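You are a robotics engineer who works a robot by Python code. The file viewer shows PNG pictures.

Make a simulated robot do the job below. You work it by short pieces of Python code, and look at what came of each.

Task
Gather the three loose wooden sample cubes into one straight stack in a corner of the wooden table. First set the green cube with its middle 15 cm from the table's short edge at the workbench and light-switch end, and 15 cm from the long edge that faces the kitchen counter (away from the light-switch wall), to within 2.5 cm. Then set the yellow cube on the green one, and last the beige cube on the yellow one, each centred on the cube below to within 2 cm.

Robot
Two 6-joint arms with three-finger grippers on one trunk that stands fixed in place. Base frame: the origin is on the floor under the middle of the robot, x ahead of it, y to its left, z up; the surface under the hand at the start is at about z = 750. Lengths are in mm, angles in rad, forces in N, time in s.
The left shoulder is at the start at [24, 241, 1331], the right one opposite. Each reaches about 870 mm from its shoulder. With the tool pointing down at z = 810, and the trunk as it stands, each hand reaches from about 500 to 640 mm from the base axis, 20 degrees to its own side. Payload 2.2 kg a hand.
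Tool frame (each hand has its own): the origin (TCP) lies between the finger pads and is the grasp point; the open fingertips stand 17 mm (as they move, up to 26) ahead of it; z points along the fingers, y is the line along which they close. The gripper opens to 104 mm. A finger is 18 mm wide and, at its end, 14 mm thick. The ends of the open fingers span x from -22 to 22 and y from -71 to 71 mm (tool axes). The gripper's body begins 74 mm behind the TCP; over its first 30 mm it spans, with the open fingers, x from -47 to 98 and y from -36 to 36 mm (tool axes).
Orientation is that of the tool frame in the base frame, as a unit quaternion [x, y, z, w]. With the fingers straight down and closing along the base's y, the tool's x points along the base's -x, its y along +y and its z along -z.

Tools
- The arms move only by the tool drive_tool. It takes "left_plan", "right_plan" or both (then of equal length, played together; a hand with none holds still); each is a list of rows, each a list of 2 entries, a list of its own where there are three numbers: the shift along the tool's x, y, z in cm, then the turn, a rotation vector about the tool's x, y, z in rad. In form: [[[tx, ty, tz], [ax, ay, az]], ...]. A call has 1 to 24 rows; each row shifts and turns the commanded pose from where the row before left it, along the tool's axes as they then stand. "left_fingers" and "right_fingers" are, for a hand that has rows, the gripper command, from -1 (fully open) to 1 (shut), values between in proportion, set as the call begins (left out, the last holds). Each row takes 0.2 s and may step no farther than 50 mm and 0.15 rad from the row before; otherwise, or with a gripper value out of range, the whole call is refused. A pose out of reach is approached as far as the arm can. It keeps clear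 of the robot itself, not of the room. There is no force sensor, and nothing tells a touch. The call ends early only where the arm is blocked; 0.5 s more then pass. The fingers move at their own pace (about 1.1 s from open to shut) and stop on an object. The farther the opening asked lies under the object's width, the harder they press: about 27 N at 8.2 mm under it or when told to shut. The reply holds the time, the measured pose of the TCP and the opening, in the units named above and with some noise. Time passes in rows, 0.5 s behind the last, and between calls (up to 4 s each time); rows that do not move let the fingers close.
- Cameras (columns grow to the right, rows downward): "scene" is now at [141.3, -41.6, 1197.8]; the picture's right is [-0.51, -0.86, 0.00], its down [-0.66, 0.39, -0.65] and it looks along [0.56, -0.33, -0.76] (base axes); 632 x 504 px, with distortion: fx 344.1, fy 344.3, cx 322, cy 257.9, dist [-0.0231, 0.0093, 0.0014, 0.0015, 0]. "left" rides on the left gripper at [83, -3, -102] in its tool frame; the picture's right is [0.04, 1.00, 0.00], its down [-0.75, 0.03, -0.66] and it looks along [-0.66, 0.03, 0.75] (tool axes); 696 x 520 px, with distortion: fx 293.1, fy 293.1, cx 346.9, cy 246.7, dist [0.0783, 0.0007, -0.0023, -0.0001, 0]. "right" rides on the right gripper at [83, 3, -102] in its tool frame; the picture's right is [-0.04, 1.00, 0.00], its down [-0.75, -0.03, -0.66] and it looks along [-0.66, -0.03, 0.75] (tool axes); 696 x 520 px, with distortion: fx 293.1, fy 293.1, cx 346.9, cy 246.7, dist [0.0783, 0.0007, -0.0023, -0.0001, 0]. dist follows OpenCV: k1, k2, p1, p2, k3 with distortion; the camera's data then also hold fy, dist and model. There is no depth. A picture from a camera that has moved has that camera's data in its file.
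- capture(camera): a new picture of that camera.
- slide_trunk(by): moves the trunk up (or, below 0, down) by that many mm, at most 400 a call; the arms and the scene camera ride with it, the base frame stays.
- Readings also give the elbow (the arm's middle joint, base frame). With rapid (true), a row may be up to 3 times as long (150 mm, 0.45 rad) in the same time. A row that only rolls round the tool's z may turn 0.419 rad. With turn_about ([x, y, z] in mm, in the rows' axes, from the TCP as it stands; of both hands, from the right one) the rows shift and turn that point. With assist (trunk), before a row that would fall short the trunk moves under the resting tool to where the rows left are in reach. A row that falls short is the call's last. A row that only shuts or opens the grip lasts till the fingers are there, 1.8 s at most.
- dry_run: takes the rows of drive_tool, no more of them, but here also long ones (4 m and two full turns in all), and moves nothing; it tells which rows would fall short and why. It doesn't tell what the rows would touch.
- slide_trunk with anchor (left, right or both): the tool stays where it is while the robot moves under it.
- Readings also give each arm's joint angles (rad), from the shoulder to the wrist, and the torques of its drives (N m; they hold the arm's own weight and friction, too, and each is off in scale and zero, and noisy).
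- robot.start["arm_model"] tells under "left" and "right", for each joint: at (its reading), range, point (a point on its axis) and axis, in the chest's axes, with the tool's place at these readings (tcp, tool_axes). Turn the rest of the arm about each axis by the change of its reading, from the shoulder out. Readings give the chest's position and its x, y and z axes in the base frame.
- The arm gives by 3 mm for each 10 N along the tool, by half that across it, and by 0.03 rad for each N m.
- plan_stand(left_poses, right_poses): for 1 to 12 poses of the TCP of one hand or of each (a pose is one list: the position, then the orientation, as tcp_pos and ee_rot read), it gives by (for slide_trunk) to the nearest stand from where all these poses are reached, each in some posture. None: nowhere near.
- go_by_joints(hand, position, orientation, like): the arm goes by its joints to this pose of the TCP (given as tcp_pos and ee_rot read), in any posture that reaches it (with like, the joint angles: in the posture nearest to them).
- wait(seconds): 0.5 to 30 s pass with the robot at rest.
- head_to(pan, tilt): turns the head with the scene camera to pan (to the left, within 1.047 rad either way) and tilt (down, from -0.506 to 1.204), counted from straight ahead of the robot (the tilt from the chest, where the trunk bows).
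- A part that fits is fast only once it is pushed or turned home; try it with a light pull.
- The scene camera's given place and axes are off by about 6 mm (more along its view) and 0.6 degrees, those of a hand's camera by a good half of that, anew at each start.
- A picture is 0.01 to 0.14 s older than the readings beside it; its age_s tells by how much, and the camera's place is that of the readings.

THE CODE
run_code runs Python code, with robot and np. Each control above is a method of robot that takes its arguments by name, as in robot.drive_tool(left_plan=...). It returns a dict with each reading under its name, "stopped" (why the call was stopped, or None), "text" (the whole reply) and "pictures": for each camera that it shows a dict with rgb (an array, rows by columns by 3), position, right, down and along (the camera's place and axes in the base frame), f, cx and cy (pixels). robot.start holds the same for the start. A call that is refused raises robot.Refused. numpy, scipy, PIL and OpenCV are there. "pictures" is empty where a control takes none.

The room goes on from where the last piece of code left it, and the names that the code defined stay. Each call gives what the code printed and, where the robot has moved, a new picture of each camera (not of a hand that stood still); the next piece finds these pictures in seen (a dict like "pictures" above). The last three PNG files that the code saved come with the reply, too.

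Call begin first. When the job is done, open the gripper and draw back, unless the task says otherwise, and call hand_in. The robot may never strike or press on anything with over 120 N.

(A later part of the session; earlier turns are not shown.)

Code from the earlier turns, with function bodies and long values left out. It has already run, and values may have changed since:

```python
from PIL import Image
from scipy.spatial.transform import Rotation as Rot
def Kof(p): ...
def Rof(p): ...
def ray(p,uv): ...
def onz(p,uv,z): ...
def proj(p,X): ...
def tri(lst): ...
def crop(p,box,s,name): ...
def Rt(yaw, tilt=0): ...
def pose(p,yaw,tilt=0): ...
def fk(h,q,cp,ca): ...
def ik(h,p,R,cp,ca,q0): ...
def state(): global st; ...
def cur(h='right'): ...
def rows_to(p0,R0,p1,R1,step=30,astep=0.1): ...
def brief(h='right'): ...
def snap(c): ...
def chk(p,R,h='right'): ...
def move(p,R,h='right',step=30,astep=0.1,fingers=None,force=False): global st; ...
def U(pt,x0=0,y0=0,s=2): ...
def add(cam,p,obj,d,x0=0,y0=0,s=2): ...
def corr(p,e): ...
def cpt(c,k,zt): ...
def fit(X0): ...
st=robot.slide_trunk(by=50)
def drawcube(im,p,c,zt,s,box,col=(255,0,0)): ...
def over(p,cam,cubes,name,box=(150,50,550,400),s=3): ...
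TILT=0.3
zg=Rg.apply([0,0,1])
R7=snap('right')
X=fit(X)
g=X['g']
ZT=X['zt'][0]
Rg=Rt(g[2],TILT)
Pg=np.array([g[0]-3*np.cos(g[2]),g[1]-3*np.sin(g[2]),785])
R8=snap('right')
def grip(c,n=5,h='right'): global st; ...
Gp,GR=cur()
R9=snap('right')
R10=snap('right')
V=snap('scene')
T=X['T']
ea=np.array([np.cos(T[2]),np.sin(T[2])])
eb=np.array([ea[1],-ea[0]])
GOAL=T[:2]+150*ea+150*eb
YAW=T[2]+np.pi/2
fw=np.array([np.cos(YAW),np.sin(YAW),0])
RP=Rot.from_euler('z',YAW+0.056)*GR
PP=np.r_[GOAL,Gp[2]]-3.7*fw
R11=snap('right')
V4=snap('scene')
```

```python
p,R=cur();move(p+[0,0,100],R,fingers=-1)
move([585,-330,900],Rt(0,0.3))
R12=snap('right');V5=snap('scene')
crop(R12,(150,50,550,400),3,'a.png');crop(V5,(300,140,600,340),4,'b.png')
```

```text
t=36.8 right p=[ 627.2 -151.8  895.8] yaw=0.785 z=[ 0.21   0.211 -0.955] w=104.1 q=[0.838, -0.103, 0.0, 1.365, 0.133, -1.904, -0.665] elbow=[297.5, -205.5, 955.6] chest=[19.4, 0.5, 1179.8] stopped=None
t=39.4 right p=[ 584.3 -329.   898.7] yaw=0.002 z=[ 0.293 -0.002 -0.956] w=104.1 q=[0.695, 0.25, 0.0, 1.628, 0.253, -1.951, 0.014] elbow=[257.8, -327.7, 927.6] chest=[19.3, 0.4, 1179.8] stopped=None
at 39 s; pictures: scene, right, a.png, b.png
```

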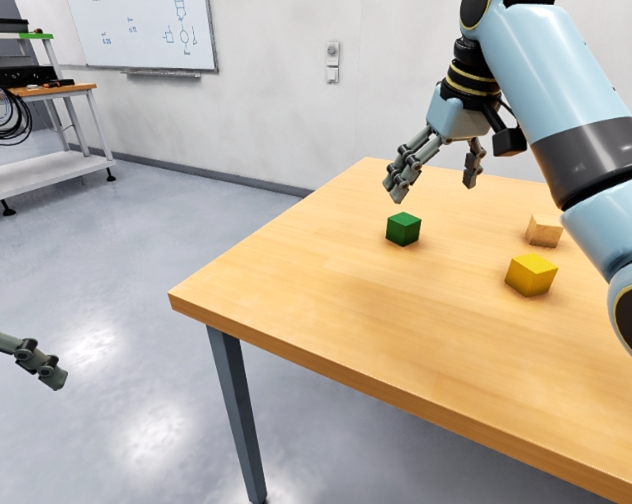

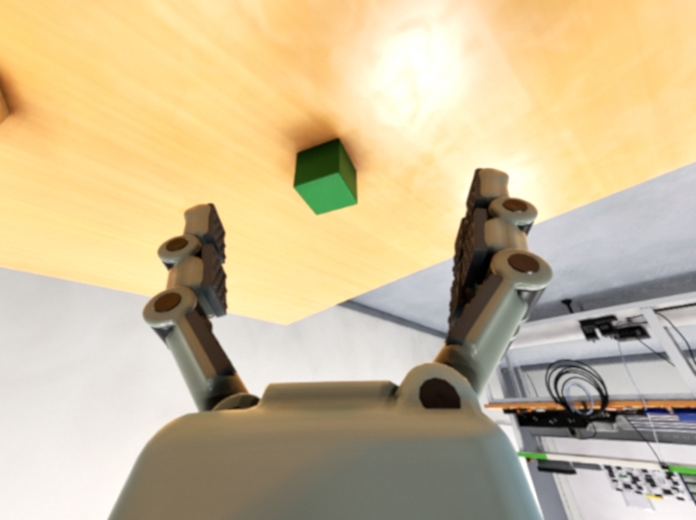

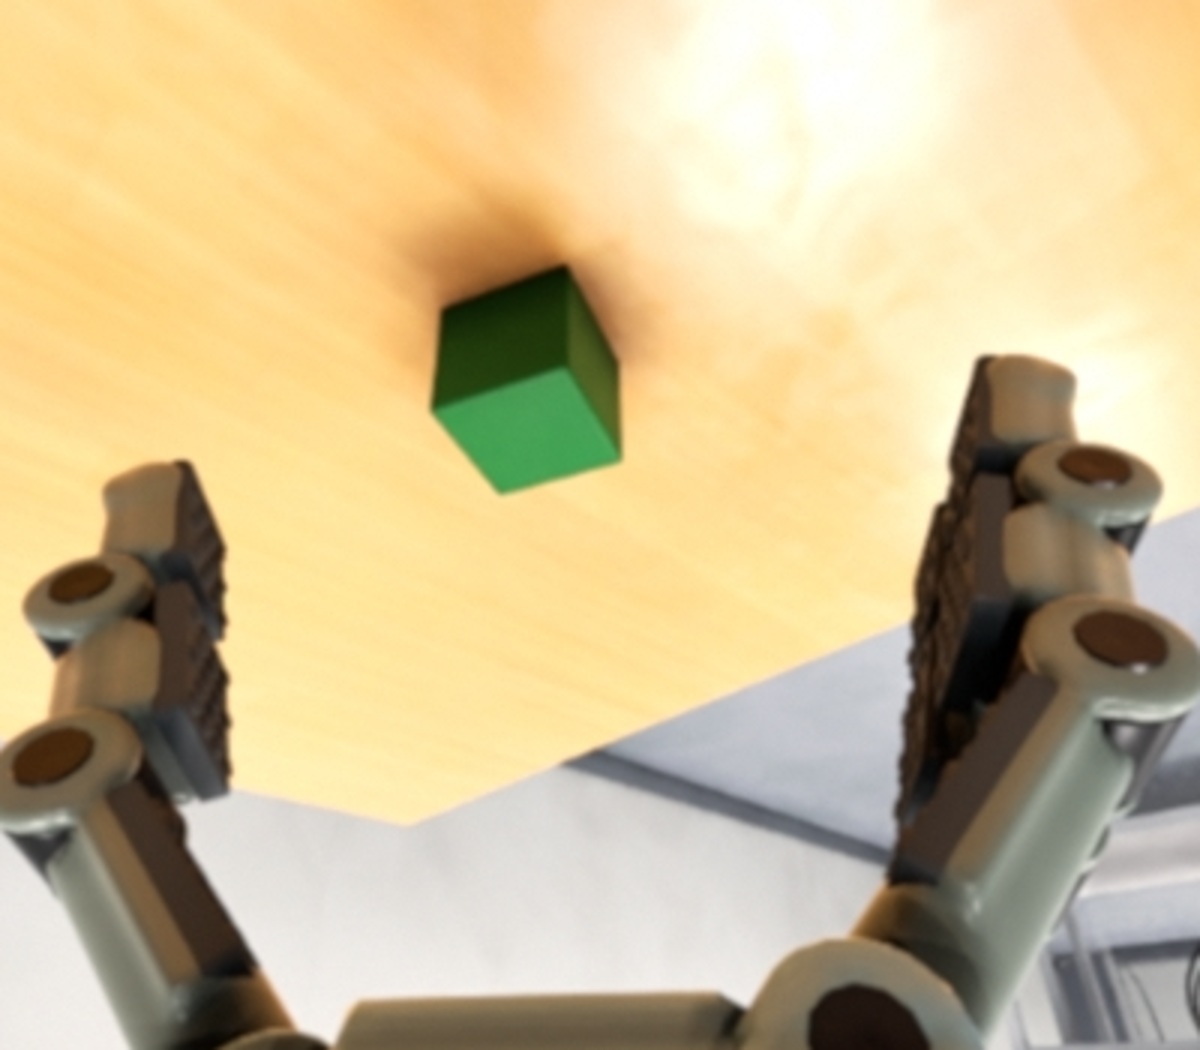

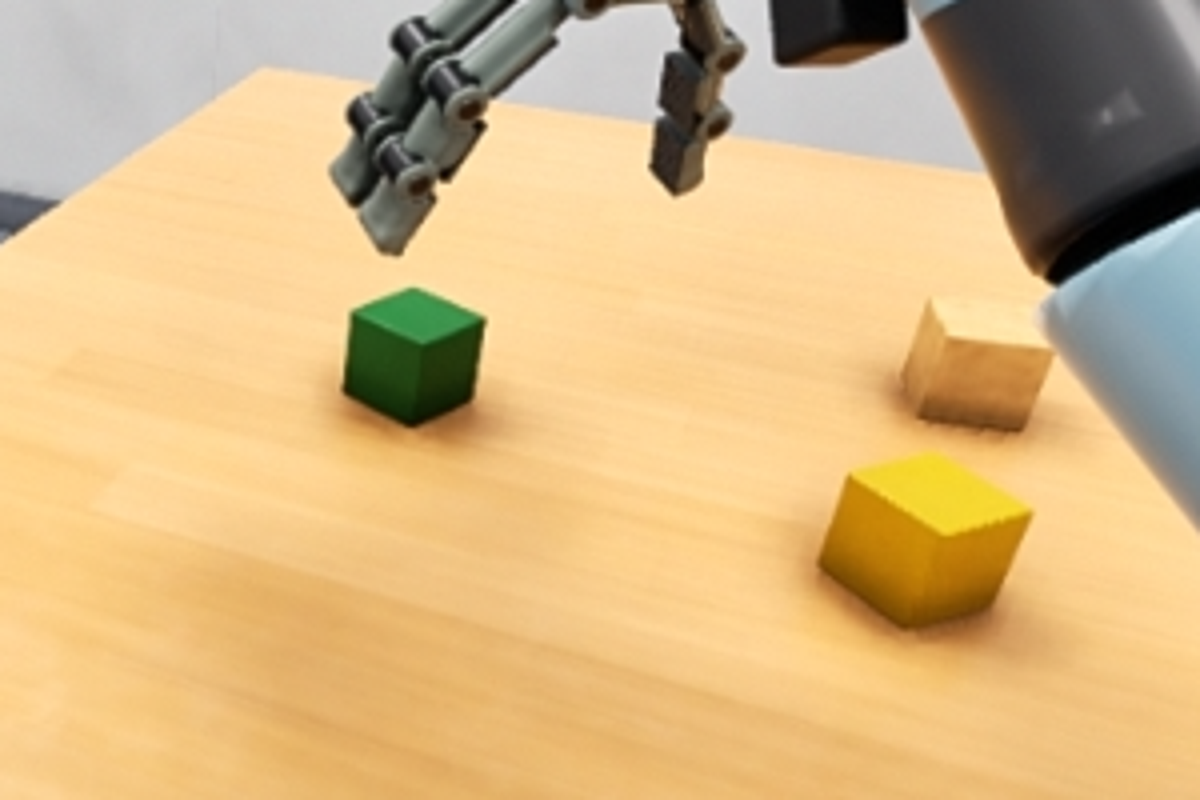

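```python
add('r',R8,'g',{'--0':(448,326),'-+0':(724,319),'--1':(422,555),'-+1':(749,546),'+-1':(472,694),'++1':(722,687)},150,50,3)
add('r',R12,'g2',{'--0':(443,309),'-+0':(568,263),'--1':(431,410),'-+1':(565,366),'+-1':(501,495),'++1':(623,461),'++0':(620,362)},150,50,3)
add('s',V5,'g2',{'++1':(351,312),'+-1':(413,287),'--1':(487,319),'-+1':(420,345),'-+0':(411,427),'--0':(474,398),'++0':(342,391)},300,140,4)
add('s',V5,'y',{'++1':(849,473),'+-1':(932,452),'--1':(1034,513),'-+1':(943,538),'-+0':(905,629),'--0':(991,607),'++0':(818,565)},300,140,4)
add('r',R11,'T',{'c':(1005,569),'S1':(10,600),'S2':(650,578),'L':(1385,212)})
add('s',V4,'T',{'c':(109,653)},140,130,4)
X['g2']=np.array([675,-345,0.35,43.]);X=fit(X);ZT=X['zt'][0]
def gpose(c,z=784,back=2):
    return np.array([c[0]-back*np.cos(c[2]),c[1]-back*np.sin(c[2]),z]),Rt(c[2],TILT)
Pg,Rg=gpose(X['g2']);zg=Rg.apply([0,0,1])
move(Pg-55*zg,Rg)
R13=snap('right');over(R13,'r',[(X['g2'],ZT)],'a.png')
```

```text
zt [746.592] +- [1.977]
T [632.615  68.281  -0.786 804.278] +- [1.655 1.455 0.002 3.211]
g [ 684.772 -356.258   -0.064   43.393] +- [1.242 1.153 0.005 0.214]
y [ 484.972 -460.697    0.063   43.128] +- [1.054 1.203 0.008 0.285]
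b [ 592.962 -599.341   -0.59    43.391] +- [1.199 1.248 0.011 0.351]
r [ 0.143 -4.833 -2.105 -0.006  0.004 -0.   ] +- [1.169 1.67  1.182 0.001 0.001 0.001]
s [ 4.782 -0.187  7.516 -0.017 -0.001  0.   ] +- [2.258 2.026 1.213 0.002 0.003 0.002]
g2 [ 674.451 -348.328    0.365   43.227] +- [1.329 1.179 0.01  0.304]
rms px 0.7506526201777464 max 3.002169521056828
t=40.7 right p=[ 659.1 -354.2  837.8] yaw=0.365 z=[ 0.273  0.113 -0.955] w=104.1 q=[0.857, 0.269, 0.0, 1.098, 0.346, -1.634, -0.463] elbow=[291.6, -332.9, 965.8] chest=[19.3, 0.5, 1179.8] stopped=None
at 41 s; pictures: scene, right, a.png
```

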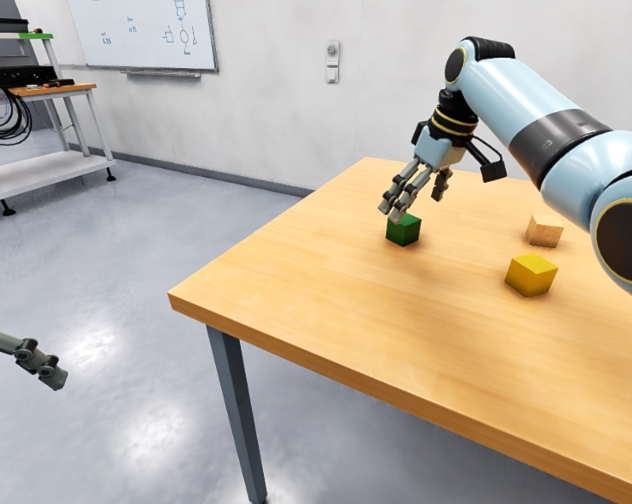

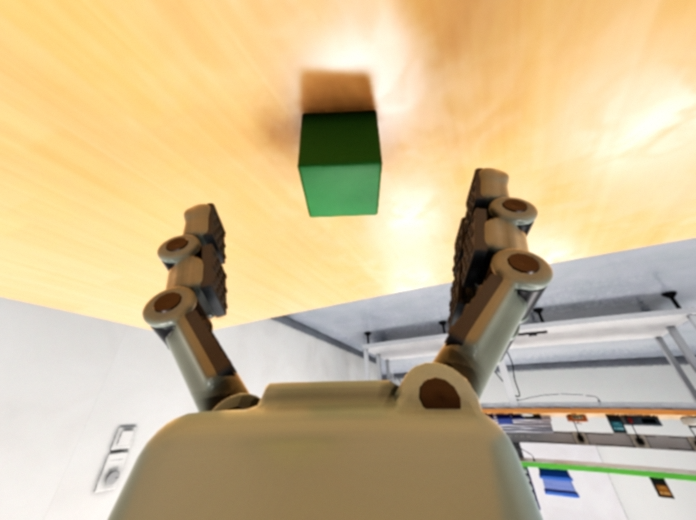

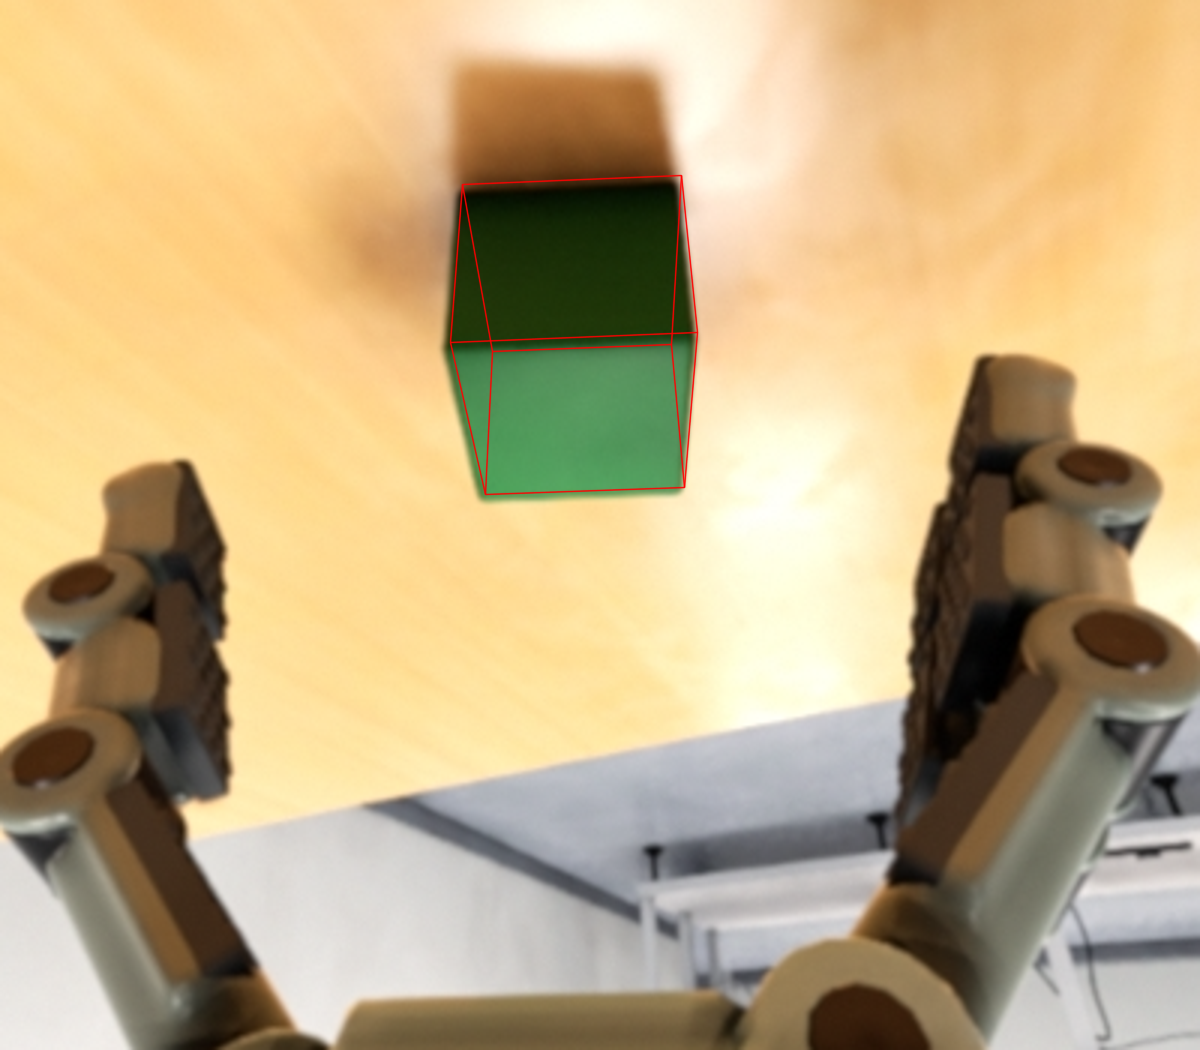

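```python
add('r',R13,'g2',{'--0':(459,189),'-+0':(677,180),'--1':(444,349),'-+1':(694,339),'+-1':(479,501),'++1':(682,494)},150,50,3)
X=fit(X);ZT=X['zt'][0]
Pg,Rg=gpose(X['g2'],z=782.5,back=2)
def fine(p,R,h='right',tol=1.2,n=2):
    for i in range(n):
        p0,R0=cur(h)
        if np.linalg.norm(p0-p)<tol and (R0.inv()*R).magnitude()<0.008: break
        p1=p0+0.7*(np.array(p)-p0);R1_=R0*Rot.from_rotvec(0.7*(R0.inv()*R).as_rotvec())
        move(p1,R1_,h=h,step=5)
move(Pg-15*zg,Rg,step=15)
move(Pg,Rg,step=6);fine(Pg,Rg)
grip(0.0,4);Ra=snap('right')
grip(1.0,6)
Gp,GR=cur();R14=snap('right')
move(Gp+[0,0,25],GR,step=8)
for i in range(3):
    st=robot.wait(seconds=1.0);print(st['right_width'])
R15=snap('right')
Image.fromarray(np.hstack([r_['rgb'][120:350,200:490] for r_ in (Ra,R14,R15)])).resize((290*6,460),Image.BICUBIC).save('a.png')
V=snap('scene');crop(V,(340,140,480,270),6,'b.png')
```

```text
zt [745.86] +- [1.901]
T [632.691  70.157  -0.784 806.215] +- [1.005 1.091 0.002 2.865]
g [ 685.616 -354.484   -0.063   43.415] +- [0.668 0.923 0.005 0.192]
y [ 485.84  -458.935    0.064   43.162] +- [0.64  0.979 0.008 0.283]
b [ 594.257 -597.831   -0.589   43.438] +- [0.738 1.055 0.011 0.353]
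r [ 1.985 -5.328 -1.192 -0.007  0.004 -0.002] +- [0.927 1.654 0.939 0.001 0.001 0.001]
s [ 2.865  0.779  8.074 -0.016 -0.001 -0.   ] +- [1.942 1.953 1.167 0.002 0.003 0.001]
g2 [ 675.941 -346.642    0.365   43.647] +- [0.645 0.92  0.007 0.219]
rms px 0.7558921976924265 max 3.055882049854688
t=41.6 right p=[ 669.7 -349.5  796.3] yaw=0.365 z=[ 0.281  0.1   -0.954] w=104.1 q=[0.86, 0.237, 0.0, 0.965, 0.309, -1.497, -0.494] elbow=[297.1, -323.1, 968.7] chest=[19.5, 0.4, 1179.8] stopped=None
t=42.5 right p=[ 672.3 -347.9  783.9] yaw=0.367 z=[ 0.279  0.11  -0.954] w=104.1 q=[0.873, 0.232, 0.0, 0.904, 0.312, -1.45, -0.508] elbow=[301.1, -320.2, 968.3] chest=[19.4, 0.4, 1179.8] stopped=None
t=43.1 right p=[ 675.7 -345.9  782.6] yaw=0.364 z=[ 0.269  0.102 -0.958] w=104.1 q=[0.89, 0.225, 0.0, 0.873, 0.298, -1.447, -0.51] elbow=[302.7, -317.9, 976.4] chest=[19.4, 0.6, 1179.8] stopped=None
t=43.7 right p=[ 674.3 -348.6  781. ] yaw=0.365 z=[ 0.281  0.11  -0.953] w=104.1 q=[0.876, 0.23, 0.0, 0.894, 0.311, -1.443, -0.51] elbow=[301.6, -323.5, 971.0] chest=[19.2, 0.2, 1179.8] stopped=None
t=45.3 right p=[ 674.1 -348.1  781. ] yaw=0.365 z=[ 0.281  0.11  -0.953] w=51.5 q=[0.876, 0.23, 0.0, 0.894, 0.311, -1.445, -0.508] elbow=[301.6, -323.5, 971.0] chest=[19.3, 0.4, 1179.8] stopped=None
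t=47.1 right p=[ 674.1 -346.6  783.9] yaw=0.365 z=[ 0.276  0.109 -0.955] w=44.7 q=[0.878, 0.23, 0.0, 0.892, 0.311, -1.447, -0.508] elbow=[301.3, -320.6, 968.1] chest=[19.4, 0.4, 1179.8] stopped=None
t=48.3 right p=[ 674.  -347.5  808.2] yaw=0.365 z=[ 0.276  0.109 -0.955] w=44.7 q=[0.888, 0.237, 0.0, 0.948, 0.312, -1.513, -0.494] elbow=[304.0, -323.6, 972.7] chest=[19.3, 0.4, 1179.8] stopped=None
44.7
44.7
44.7
at 51 s; pictures: scene, right, a.png, b.png
```

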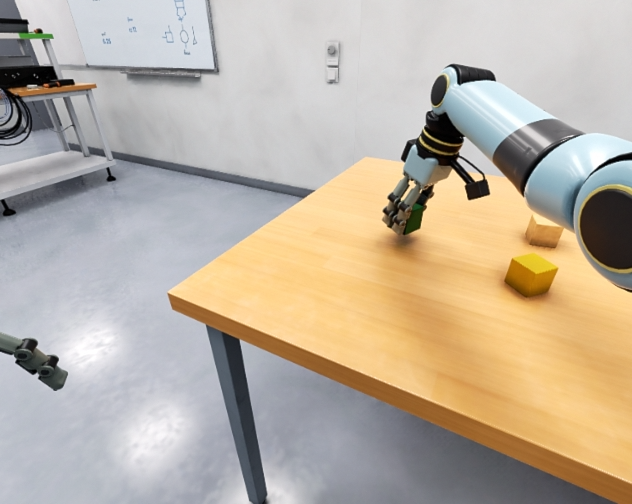

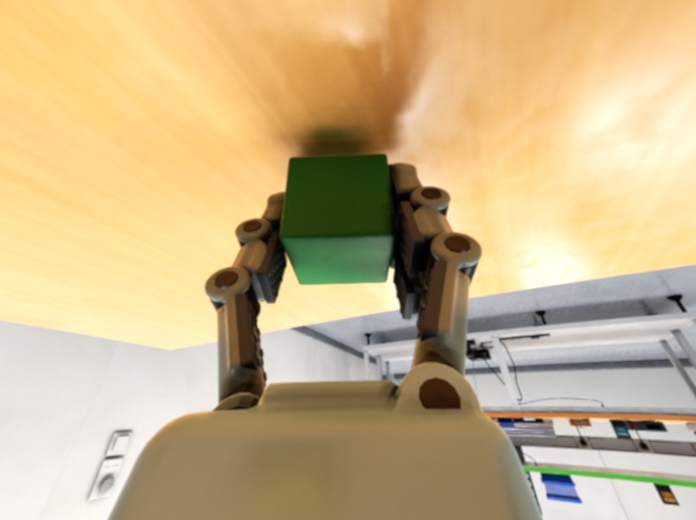

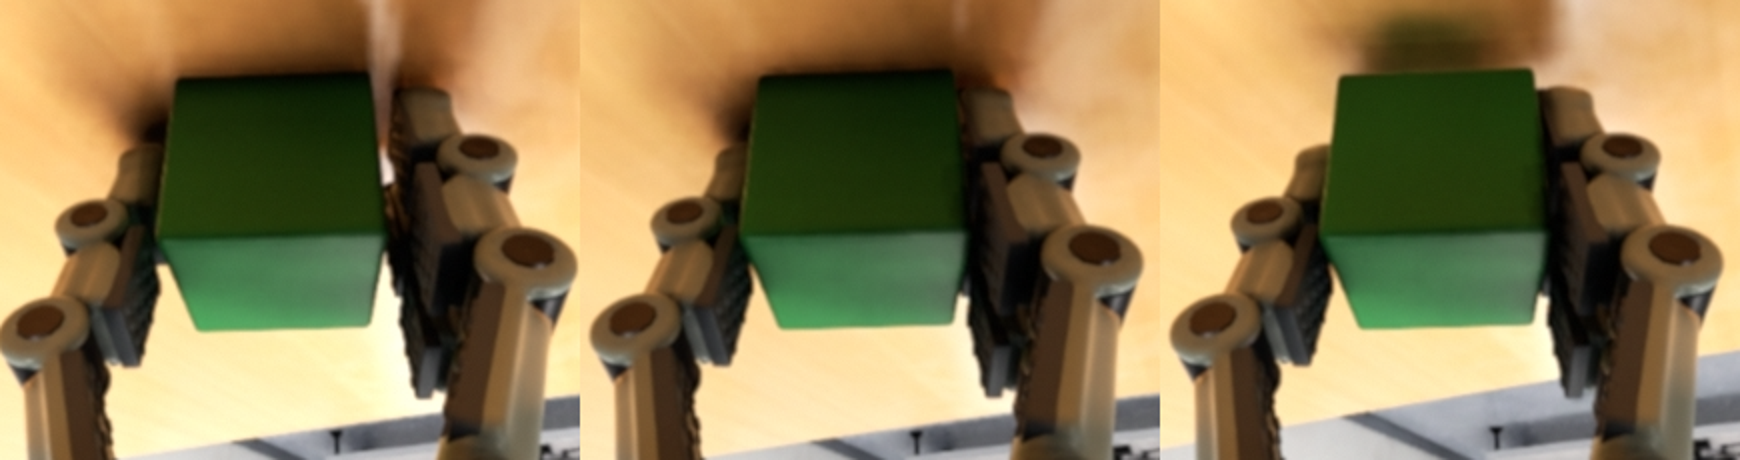

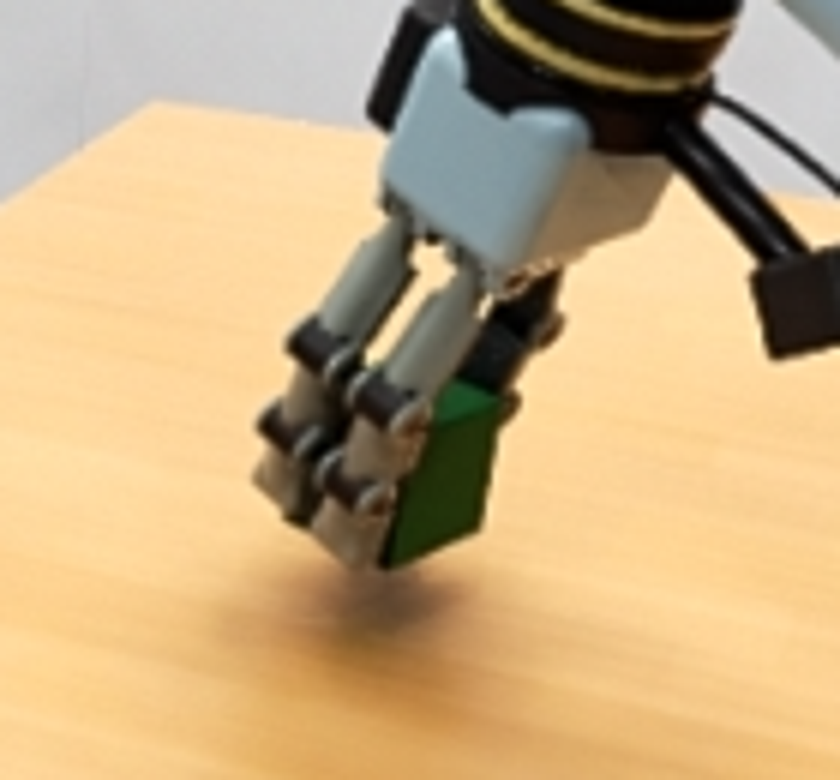

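```python
T=X['T'];ea=np.array([np.cos(T[2]),np.sin(T[2])]);eb=np.array([ea[1],-ea[0]])
GOAL=T[:2]+150*ea+150*eb+[-1,-2];YAW=T[2]+np.pi/2;print(GOAL,YAW)
fw=np.array([np.cos(YAW),np.sin(YAW),0])
def yawof(R): y=R.apply([0,1,0]);return np.arctan2(-y[0],y[1])
def carry(p,R,seg=60,step=12,astep=0.04):
    p0,R0=cur();p=np.array(p,float);n=int(max(1,np.ceil(np.linalg.norm(p-p0)/seg),np.ceil((R0.inv()*R).magnitude()/0.3)));rv=(R0.inv()*R).as_rotvec()
    for i in range(1,n+1):
        move(p0+(p-p0)*i/n,R0*Rot.from_rotvec(rv*i/n),step=step,astep=astep)
        if st['right_width']<40: raise RuntimeError('lost the cube')
RP=Rot.from_euler('z',YAW-yawof(GR))*GR
PP=np.r_[GOAL,Gp[2]]-1.5*fw
carry(PP+[0,0,20],RP)
R16=snap('right');V6=snap('scene')
over(V6,'s',[([*GOAL,YAW,44],ZT)],'b.png',box=(140,130,440,400),s=4)
```

```text
[ 631.936 -143.975] 0.7865565762257961
t=52.7 right p=[ 663.1 -295.7  805.2] yaw=0.469 z=[ 0.267  0.133 -0.954] w=44.7 q=[0.826, 0.162, 0.0, 1.08, 0.278, -1.578, -0.527] elbow=[294.5, -295.8, 956.1] chest=[19.3, 0.4, 1179.8] stopped=None
t=54.2 right p=[ 651.6 -247.2  806.7] yaw=0.576 z=[ 0.249  0.17  -0.954] w=44.7 q=[0.794, 0.086, 0.0, 1.152, 0.246, -1.628, -0.578] elbow=[288.7, -268.3, 944.2] chest=[19.3, 0.5, 1179.8] stopped=None
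t=55.6 right p=[ 641.6 -196.5  805.3] yaw=0.679 z=[ 0.226  0.187 -0.956] w=44.7 q=[0.775, -0.012, 0.0, 1.187, 0.178, -1.656, -0.637] elbow=[283.5, -237.3, 937.3] chest=[19.4, 0.6, 1179.8] stopped=None
t=57.2 right p=[ 633.  -143.7  802.6] yaw=0.786 z=[ 0.205  0.218 -0.954] w=44.7 q=[0.759, -0.105, 0.0, 1.197, 0.126, -1.667, -0.702] elbow=[277.1, -205.0, 934.7] chest=[19.4, 0.5, 1179.8] stopped=None
at 57 s; pictures: scene, right, b.png
```

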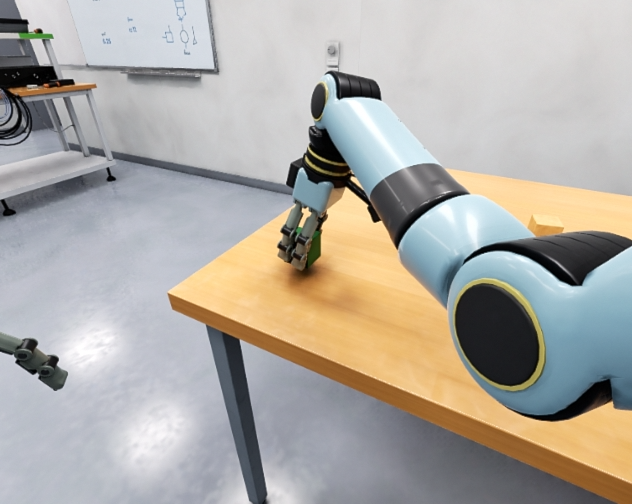

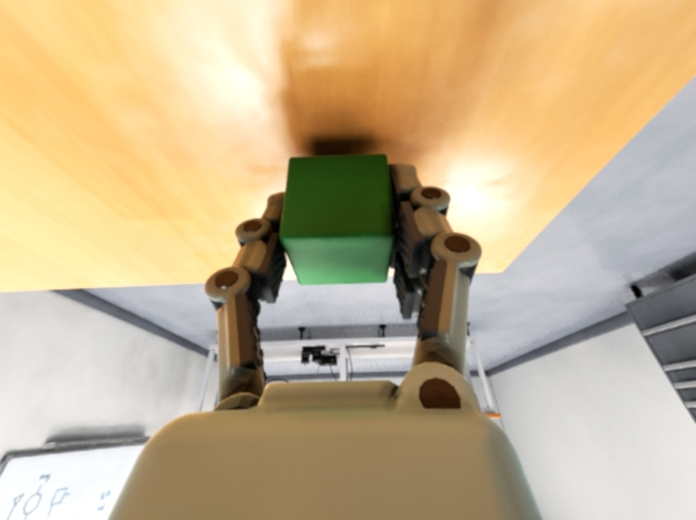

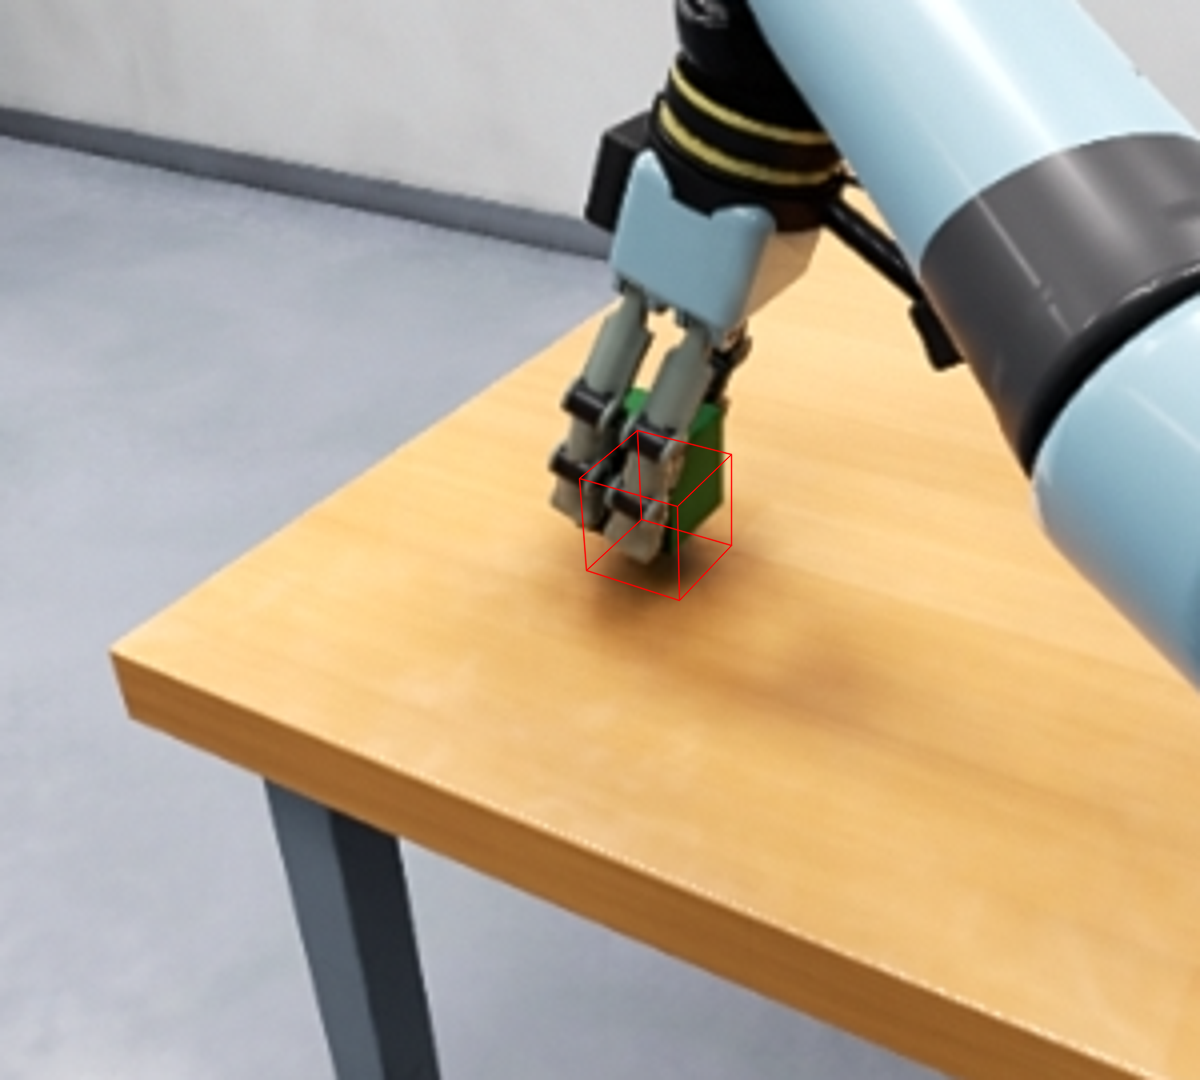

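```python
def shift(d,step=4,h='right',fingers=None):
    p,R=cur(h);move(p+np.array(d,float),R,h=h,step=step,fingers=fingers)
move(PP+[0,0,6],RP,step=5);print(st['right_joint torques'])
for i in range(4):
    p,R=cur()
    if p[2]<PP[2]+0.3: break
    shift([0,0,max(-4,PP[2]-1.2-p[2])],step=2);print(st['right_joint torques'])
Rb=snap('right');V=snap('scene');crop(V,(240,190,380,320),6,'b.png')
```

```text
t=58.1 right p=[ 629.2 -147.3  789.7] yaw=0.784 z=[ 0.21   0.207 -0.956] w=44.7 q=[0.737, -0.105, 0.0, 1.197, 0.113, -1.642, -0.709] elbow=[271.6, -205.9, 927.5] chest=[19.4, 0.5, 1179.8] stopped=None
[20.68, -1.94, 1.28, 9.35, 0.25, 0.37, -0.08]
t=58.8 right p=[ 631.  -146.5  786.7] yaw=0.787 z=[ 0.21   0.207 -0.956] w=44.7 q=[0.735, -0.105, 0.0, 1.189, 0.113, -1.63, -0.71] elbow=[271.6, -205.9, 927.5] chest=[19.4, 0.5, 1179.8] stopped=None
[20.25, -2.48, 1.15, 9.06, 0.31, 0.21, -0.06]
t=59.4 right p=[ 630.6 -146.4  781.9] yaw=0.787 z=[ 0.21   0.207 -0.956] w=44.7 q=[0.733, -0.105, 0.0, 1.18, 0.113, -1.62, -0.712] elbow=[271.0, -204.7, 930.4] chest=[19.4, 0.5, 1179.8] stopped=None
[20.42, -2.32, 1.07, 9.12, 0.27, 0.36, -0.03]
at 59 s; pictures: scene, right, b.png
```

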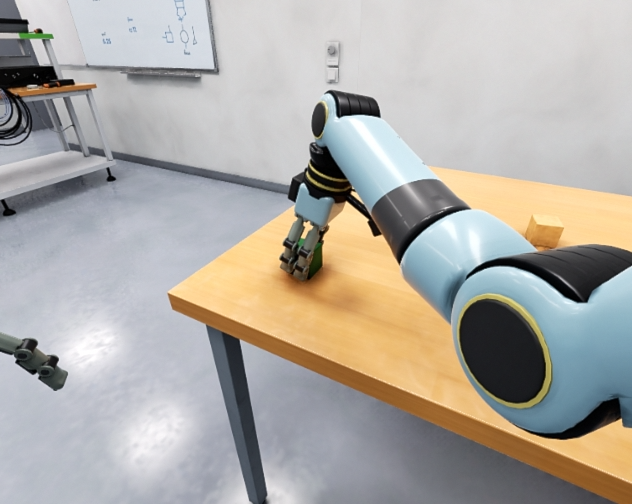

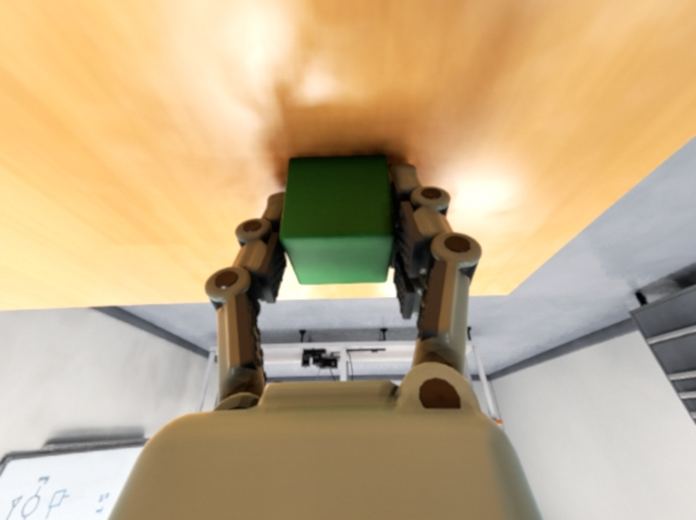

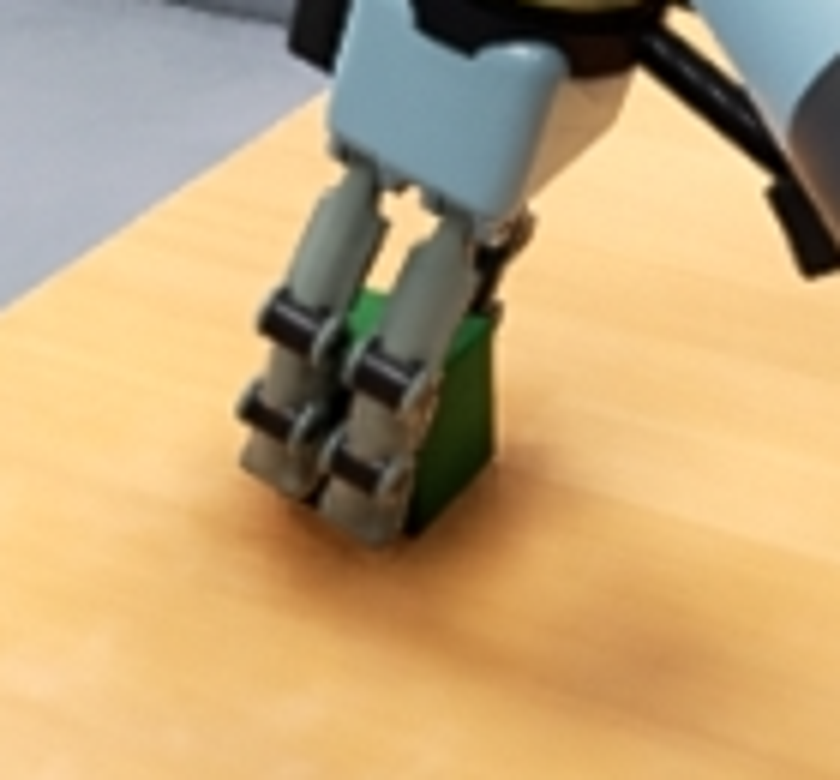

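```python
def touch(n=3,d=1.5):
    t0=np.array(st['right_joint torques'])
    for i in range(n):
        shift([0,0,-d],step=2);t=np.array(st['right_joint torques']);print(t,t-t0)
        if t[0]<t0[0]-1.5 and t[3]<t0[3]-0.6: return True
    return False
print(touch(3))
```

```text
t=59.8 right p=[ 630.2 -146.3  781.6] yaw=0.786 z=[ 0.212  0.206 -0.955] w=44.7 q=[0.731, -0.105, 0.0, 1.182, 0.113, -1.618, -0.712] elbow=[271.0, -204.7, 930.4] chest=[19.2, 0.5, 1179.9] stopped=None
[18.96 -2.19  1.14  8.18  0.42  0.23 -0.08] [-1.46  0.13  0.07 -0.94  0.15 -0.13 -0.05]
t=60.2 right p=[ 630.1 -146.3  781.5] yaw=0.784 z=[ 0.213  0.208 -0.955] w=44.7 q=[0.73, -0.105, 0.0, 1.183, 0.117, -1.616, -0.712] elbow=[270.7, -205.4, 926.4] chest=[18.2, 0.1, 1181.2] stopped=None
[17.18 -2.1   1.11  6.52  0.32 -0.01 -0.13] [-3.24  0.22  0.04 -2.6   0.05 -0.37 -0.1 ]
True
at 60 s; pictures: scene
```

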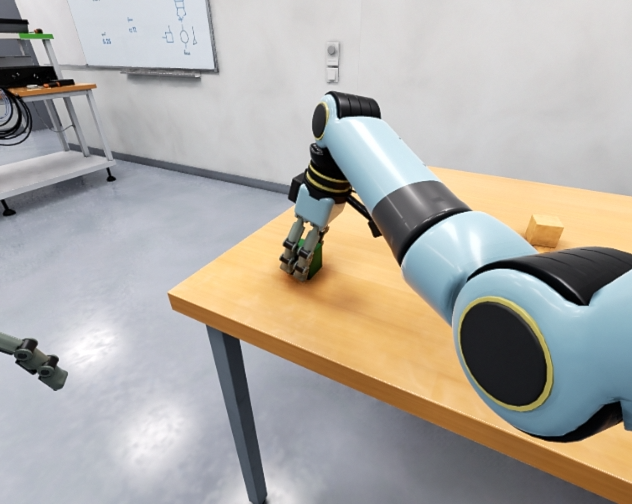

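```python
shift([0,0,1.5],step=2)
Pgreen,Rgreen=cur()
grip(-0.1,4);grip(-1,4)
Rc=snap('right')
p,R=cur();move(p-60*R.apply([0,0,1]),R,step=15)
R17=snap('right')
move([560,-215,880],Rt(0.7,0.3))
R18=snap('right');V7=snap('scene')
over(R17,'r',[([*GOAL,YAW,44],ZT)],'a.png');crop(R18,(0,0,696,420),2,'b.png');crop(V7,(140,130,440,400),4,'c.png')
```

```text
t=60.6 right p=[ 629.1 -145.3  781.7] yaw=0.784 z=[ 0.211  0.209 -0.955] w=44.7 q=[0.73, -0.105, 0.0, 1.185, 0.115, -1.618, -0.712] elbow=[270.2, -205.7, 928.5] chest=[18.5, 0.1, 1181.1] stopped=None
t=61.8 right p=[ 629.2 -145.1  781.3] yaw=0.787 z=[ 0.209  0.209 -0.955] w=57.3 q=[0.73, -0.105, 0.0, 1.182, 0.113, -1.618, -0.712] elbow=[270.2, -205.7, 928.5] chest=[18.5, 0.1, 1181.1] stopped=None
t=63.4 right p=[ 628.9 -144.9  781.4] yaw=0.787 z=[ 0.209  0.209 -0.955] w=104.1 q=[0.73, -0.105, 0.0, 1.183, 0.113, -1.62, -0.712] elbow=[270.2, -205.7, 928.5] chest=[18.5, 0.1, 1181.1] stopped=None
t=64.8 right p=[ 617.  -158.3  837.9] yaw=0.787 z=[ 0.209  0.209 -0.955] w=104.1 q=[0.738, -0.087, 0.0, 1.354, 0.134, -1.798, -0.693] elbow=[275.2, -208.8, 924.8] chest=[18.5, 0.2, 1181.2] stopped=None
t=66.2 right p=[ 560.7 -214.4  879.1] yaw=0.699 z=[ 0.233  0.19  -0.954] w=104.1 q=[0.634, 0.042, 0.0, 1.695, 0.255, -2.007, -0.579] elbow=[247.2, -253.5, 907.0] chest=[18.5, 0.1, 1181.1] stopped=None
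at 66 s; pictures: scene, right, a.png, b.png, c.png
```

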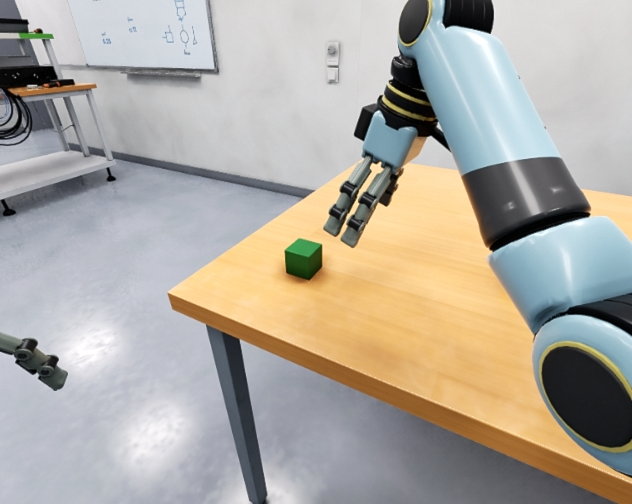

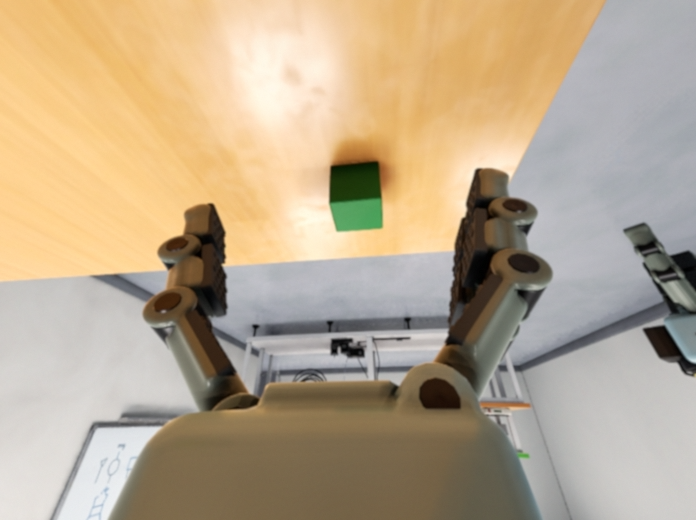

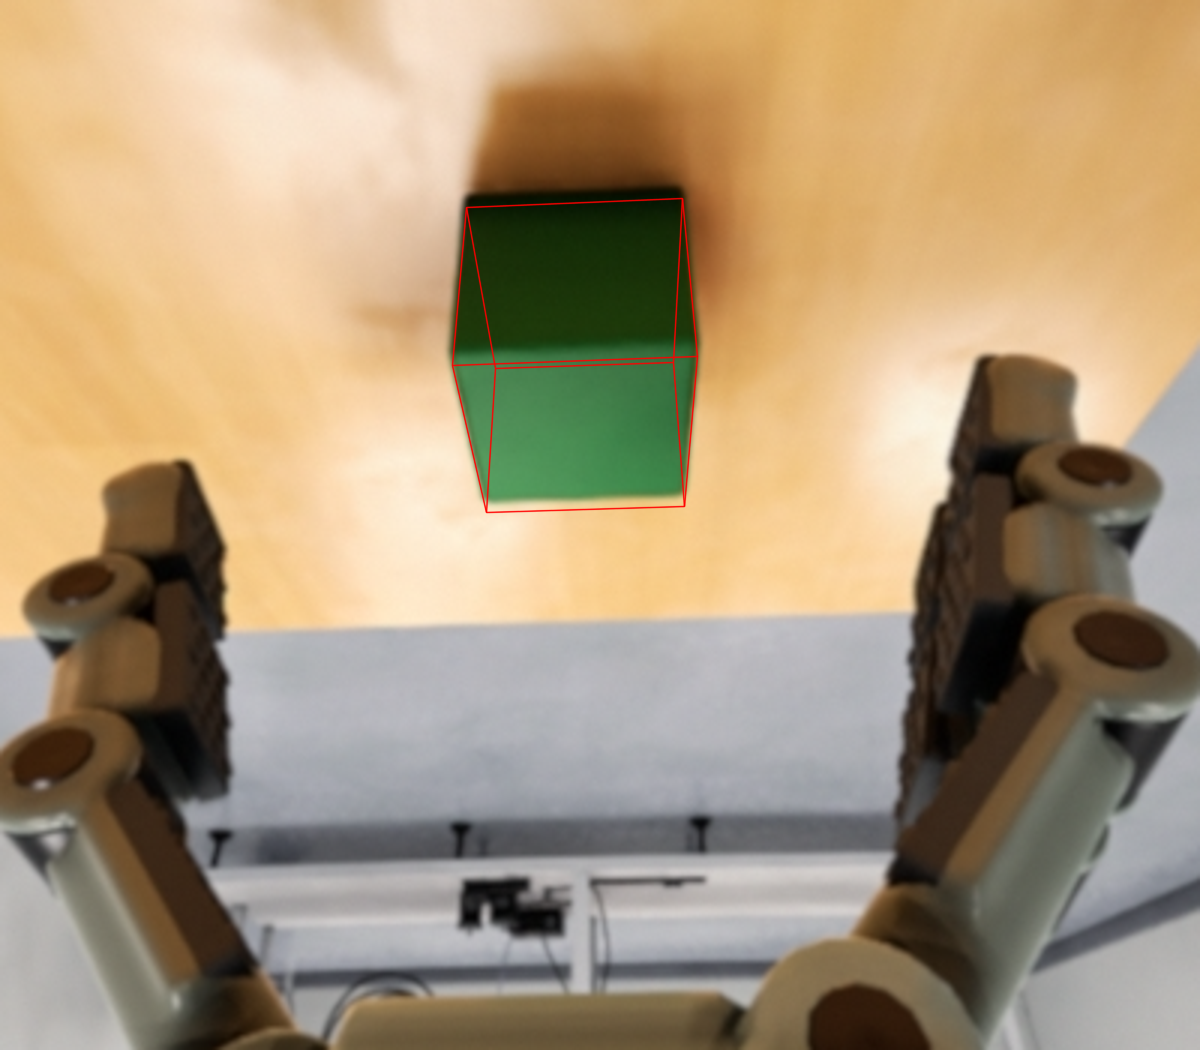

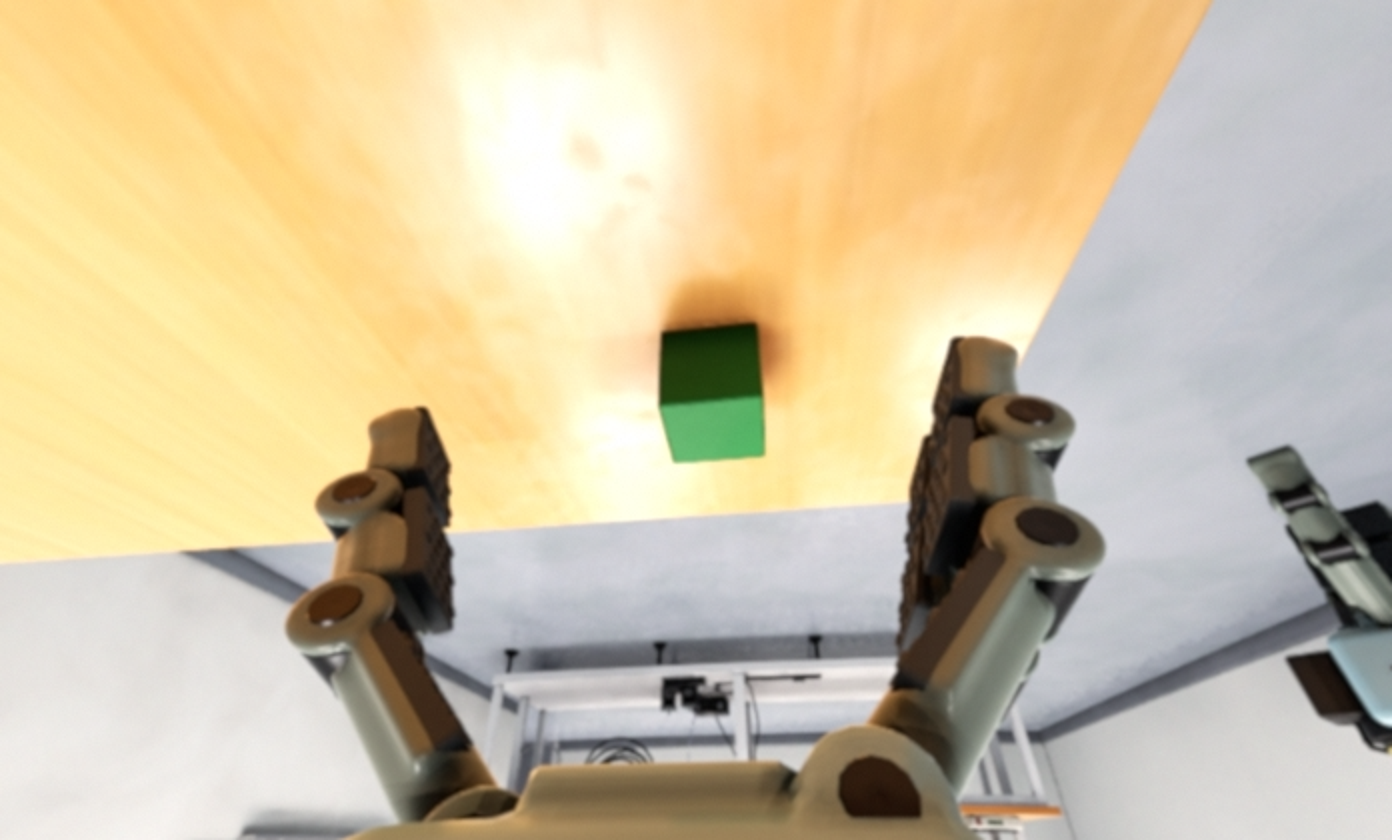

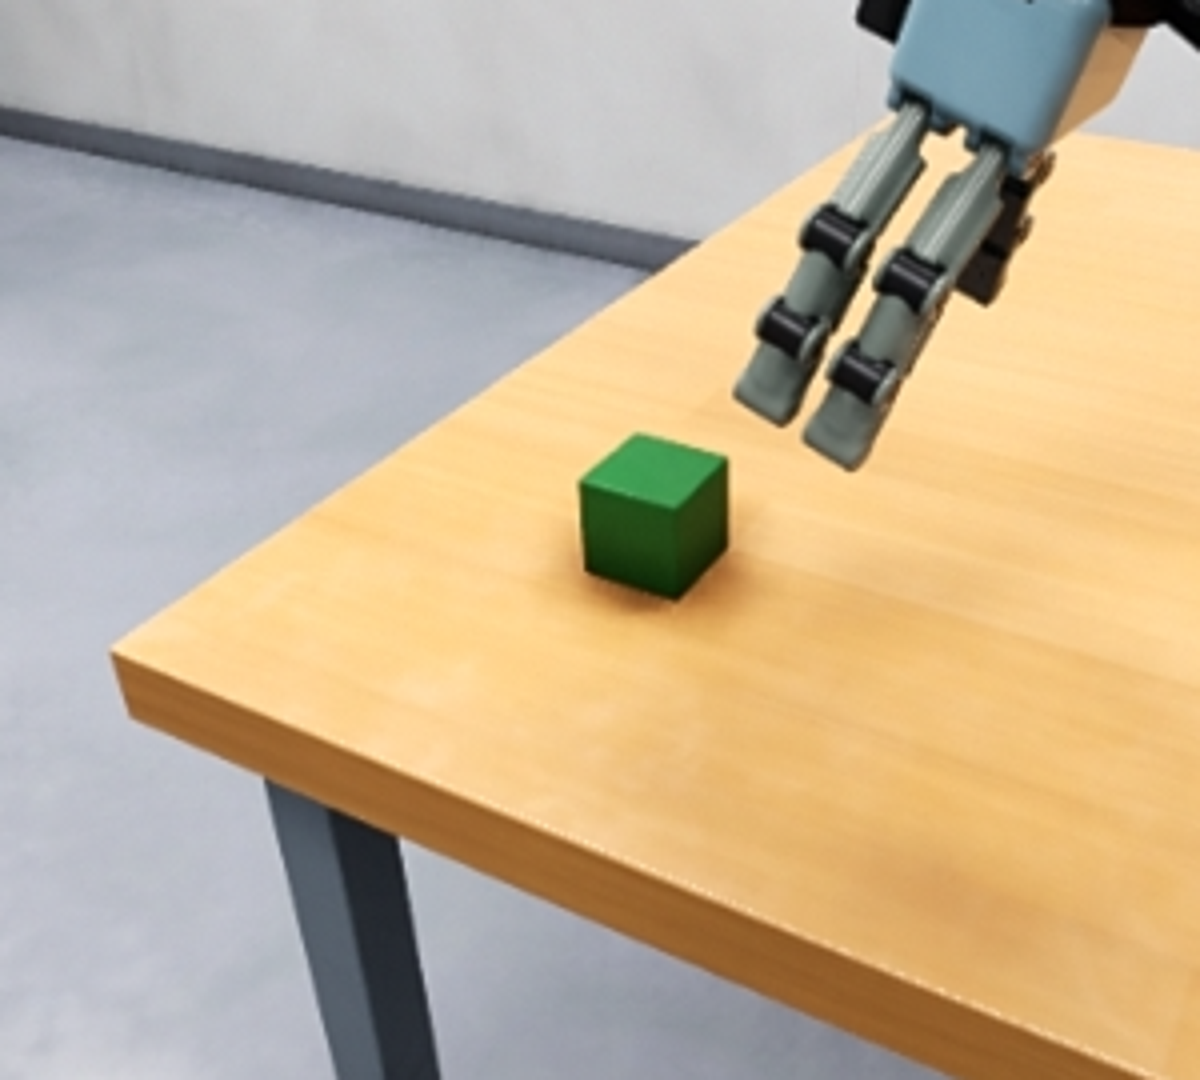

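```python
add('r',R17,'G',{'--0':(466,195),'-+0':(683,187),'--1':(452,352),'-+1':(698,342),'+-1':(485,503),'++1':(684,496)},150,50,3)
add('r',R18,'G',{'--0':(662,332),'-+0':(756,322),'--1':(659,404),'-+1':(763,395),'+-1':(673,463),'++1':(765,456)})
add('r',R18,'T',{'L1':(1210,5),'L2':(1040,328),'S1':(5,564),'S2':(880,505)})
add('s',V7,'G',{'++1':(580,481),'+-1':(637,432),'--1':(728,457),'-+1':(676,509),'-+0':(677,601),'--0':(728,546),'++0':(585,571)},140,130,4)
add('s',V7,'T',{'c':(109,653)},140,130,4)
X['G']=np.array([*GOAL,YAW,44.]);X=fit(X);ZT=X['zt'][0]
T=X['T'];ea=np.array([np.cos(T[2]),np.sin(T[2])]);eb=np.array([ea[1],-ea[0]])
print('from long edge',(X['G'][:2]-T[:2])@ea,'from short edge',(X['G'][:2]-T[:2])@eb)
Py,Ry=gpose(X['y'],z=782.5,back=2);zy=Ry.apply([0,0,1])
move([520,-380,865],Rt(0.2,0.3))
move(Py-60*zy,Ry)
R19=snap('right');over(R19,'r',[(X['y'],ZT)],'a.png')
```

```text
zt [747.157] +- [1.787]
T [632.965  68.871  -0.784 805.686] +- [0.982 0.973 0.002 2.724]
g [ 686.067 -354.744   -0.064   43.344] +- [0.625 0.912 0.005 0.186]
y [ 486.326 -459.237    0.065   43.066] +- [0.602 0.962 0.008 0.289]
b [ 594.61  -598.075   -0.591   43.317] +- [0.71  1.042 0.012 0.367]
r [ 1.935 -3.911 -1.233 -0.007  0.003 -0.002] +- [0.909 1.548 0.896 0.001 0.001 0.001]
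s [ 5.604  0.283  9.077 -0.015 -0.004 -0.001] +- [1.831 1.84  1.093 0.002 0.003 0.001]
g2 [ 676.374 -346.856    0.364   43.605] +- [0.619 0.898 0.007 0.225]
G [ 630.423 -145.192    0.783   43.482] +- [0.772 0.799 0.008 0.232]
rms px 0.7613155092132571 max 3.142517820065393
from long edge 149.28382655250465 from short edge 153.43972127624096
t=68.0 right p=[ 519.2 -379.3  866.3] yaw=0.199 z=[ 0.284  0.062 -0.957] w=104.1 q=[0.464, 0.525, 0.0, 1.794, 0.611, -1.861, -0.056] elbow=[179.0, -413.2, 917.0] chest=[18.5, 0.1, 1181.1] stopped=None
t=69.3 right p=[ 468.  -463.7  842.3] yaw=0.070 z=[ 0.288  0.014 -0.957] w=104.1 q=[0.216, 0.878, 0.0, 1.831, 0.881, -1.588, 0.131] elbow=[100.5, -508.2, 964.0] chest=[18.4, 0.1, 1181.1] stopped=None
at 69 s; pictures: scene, right, a.png
```

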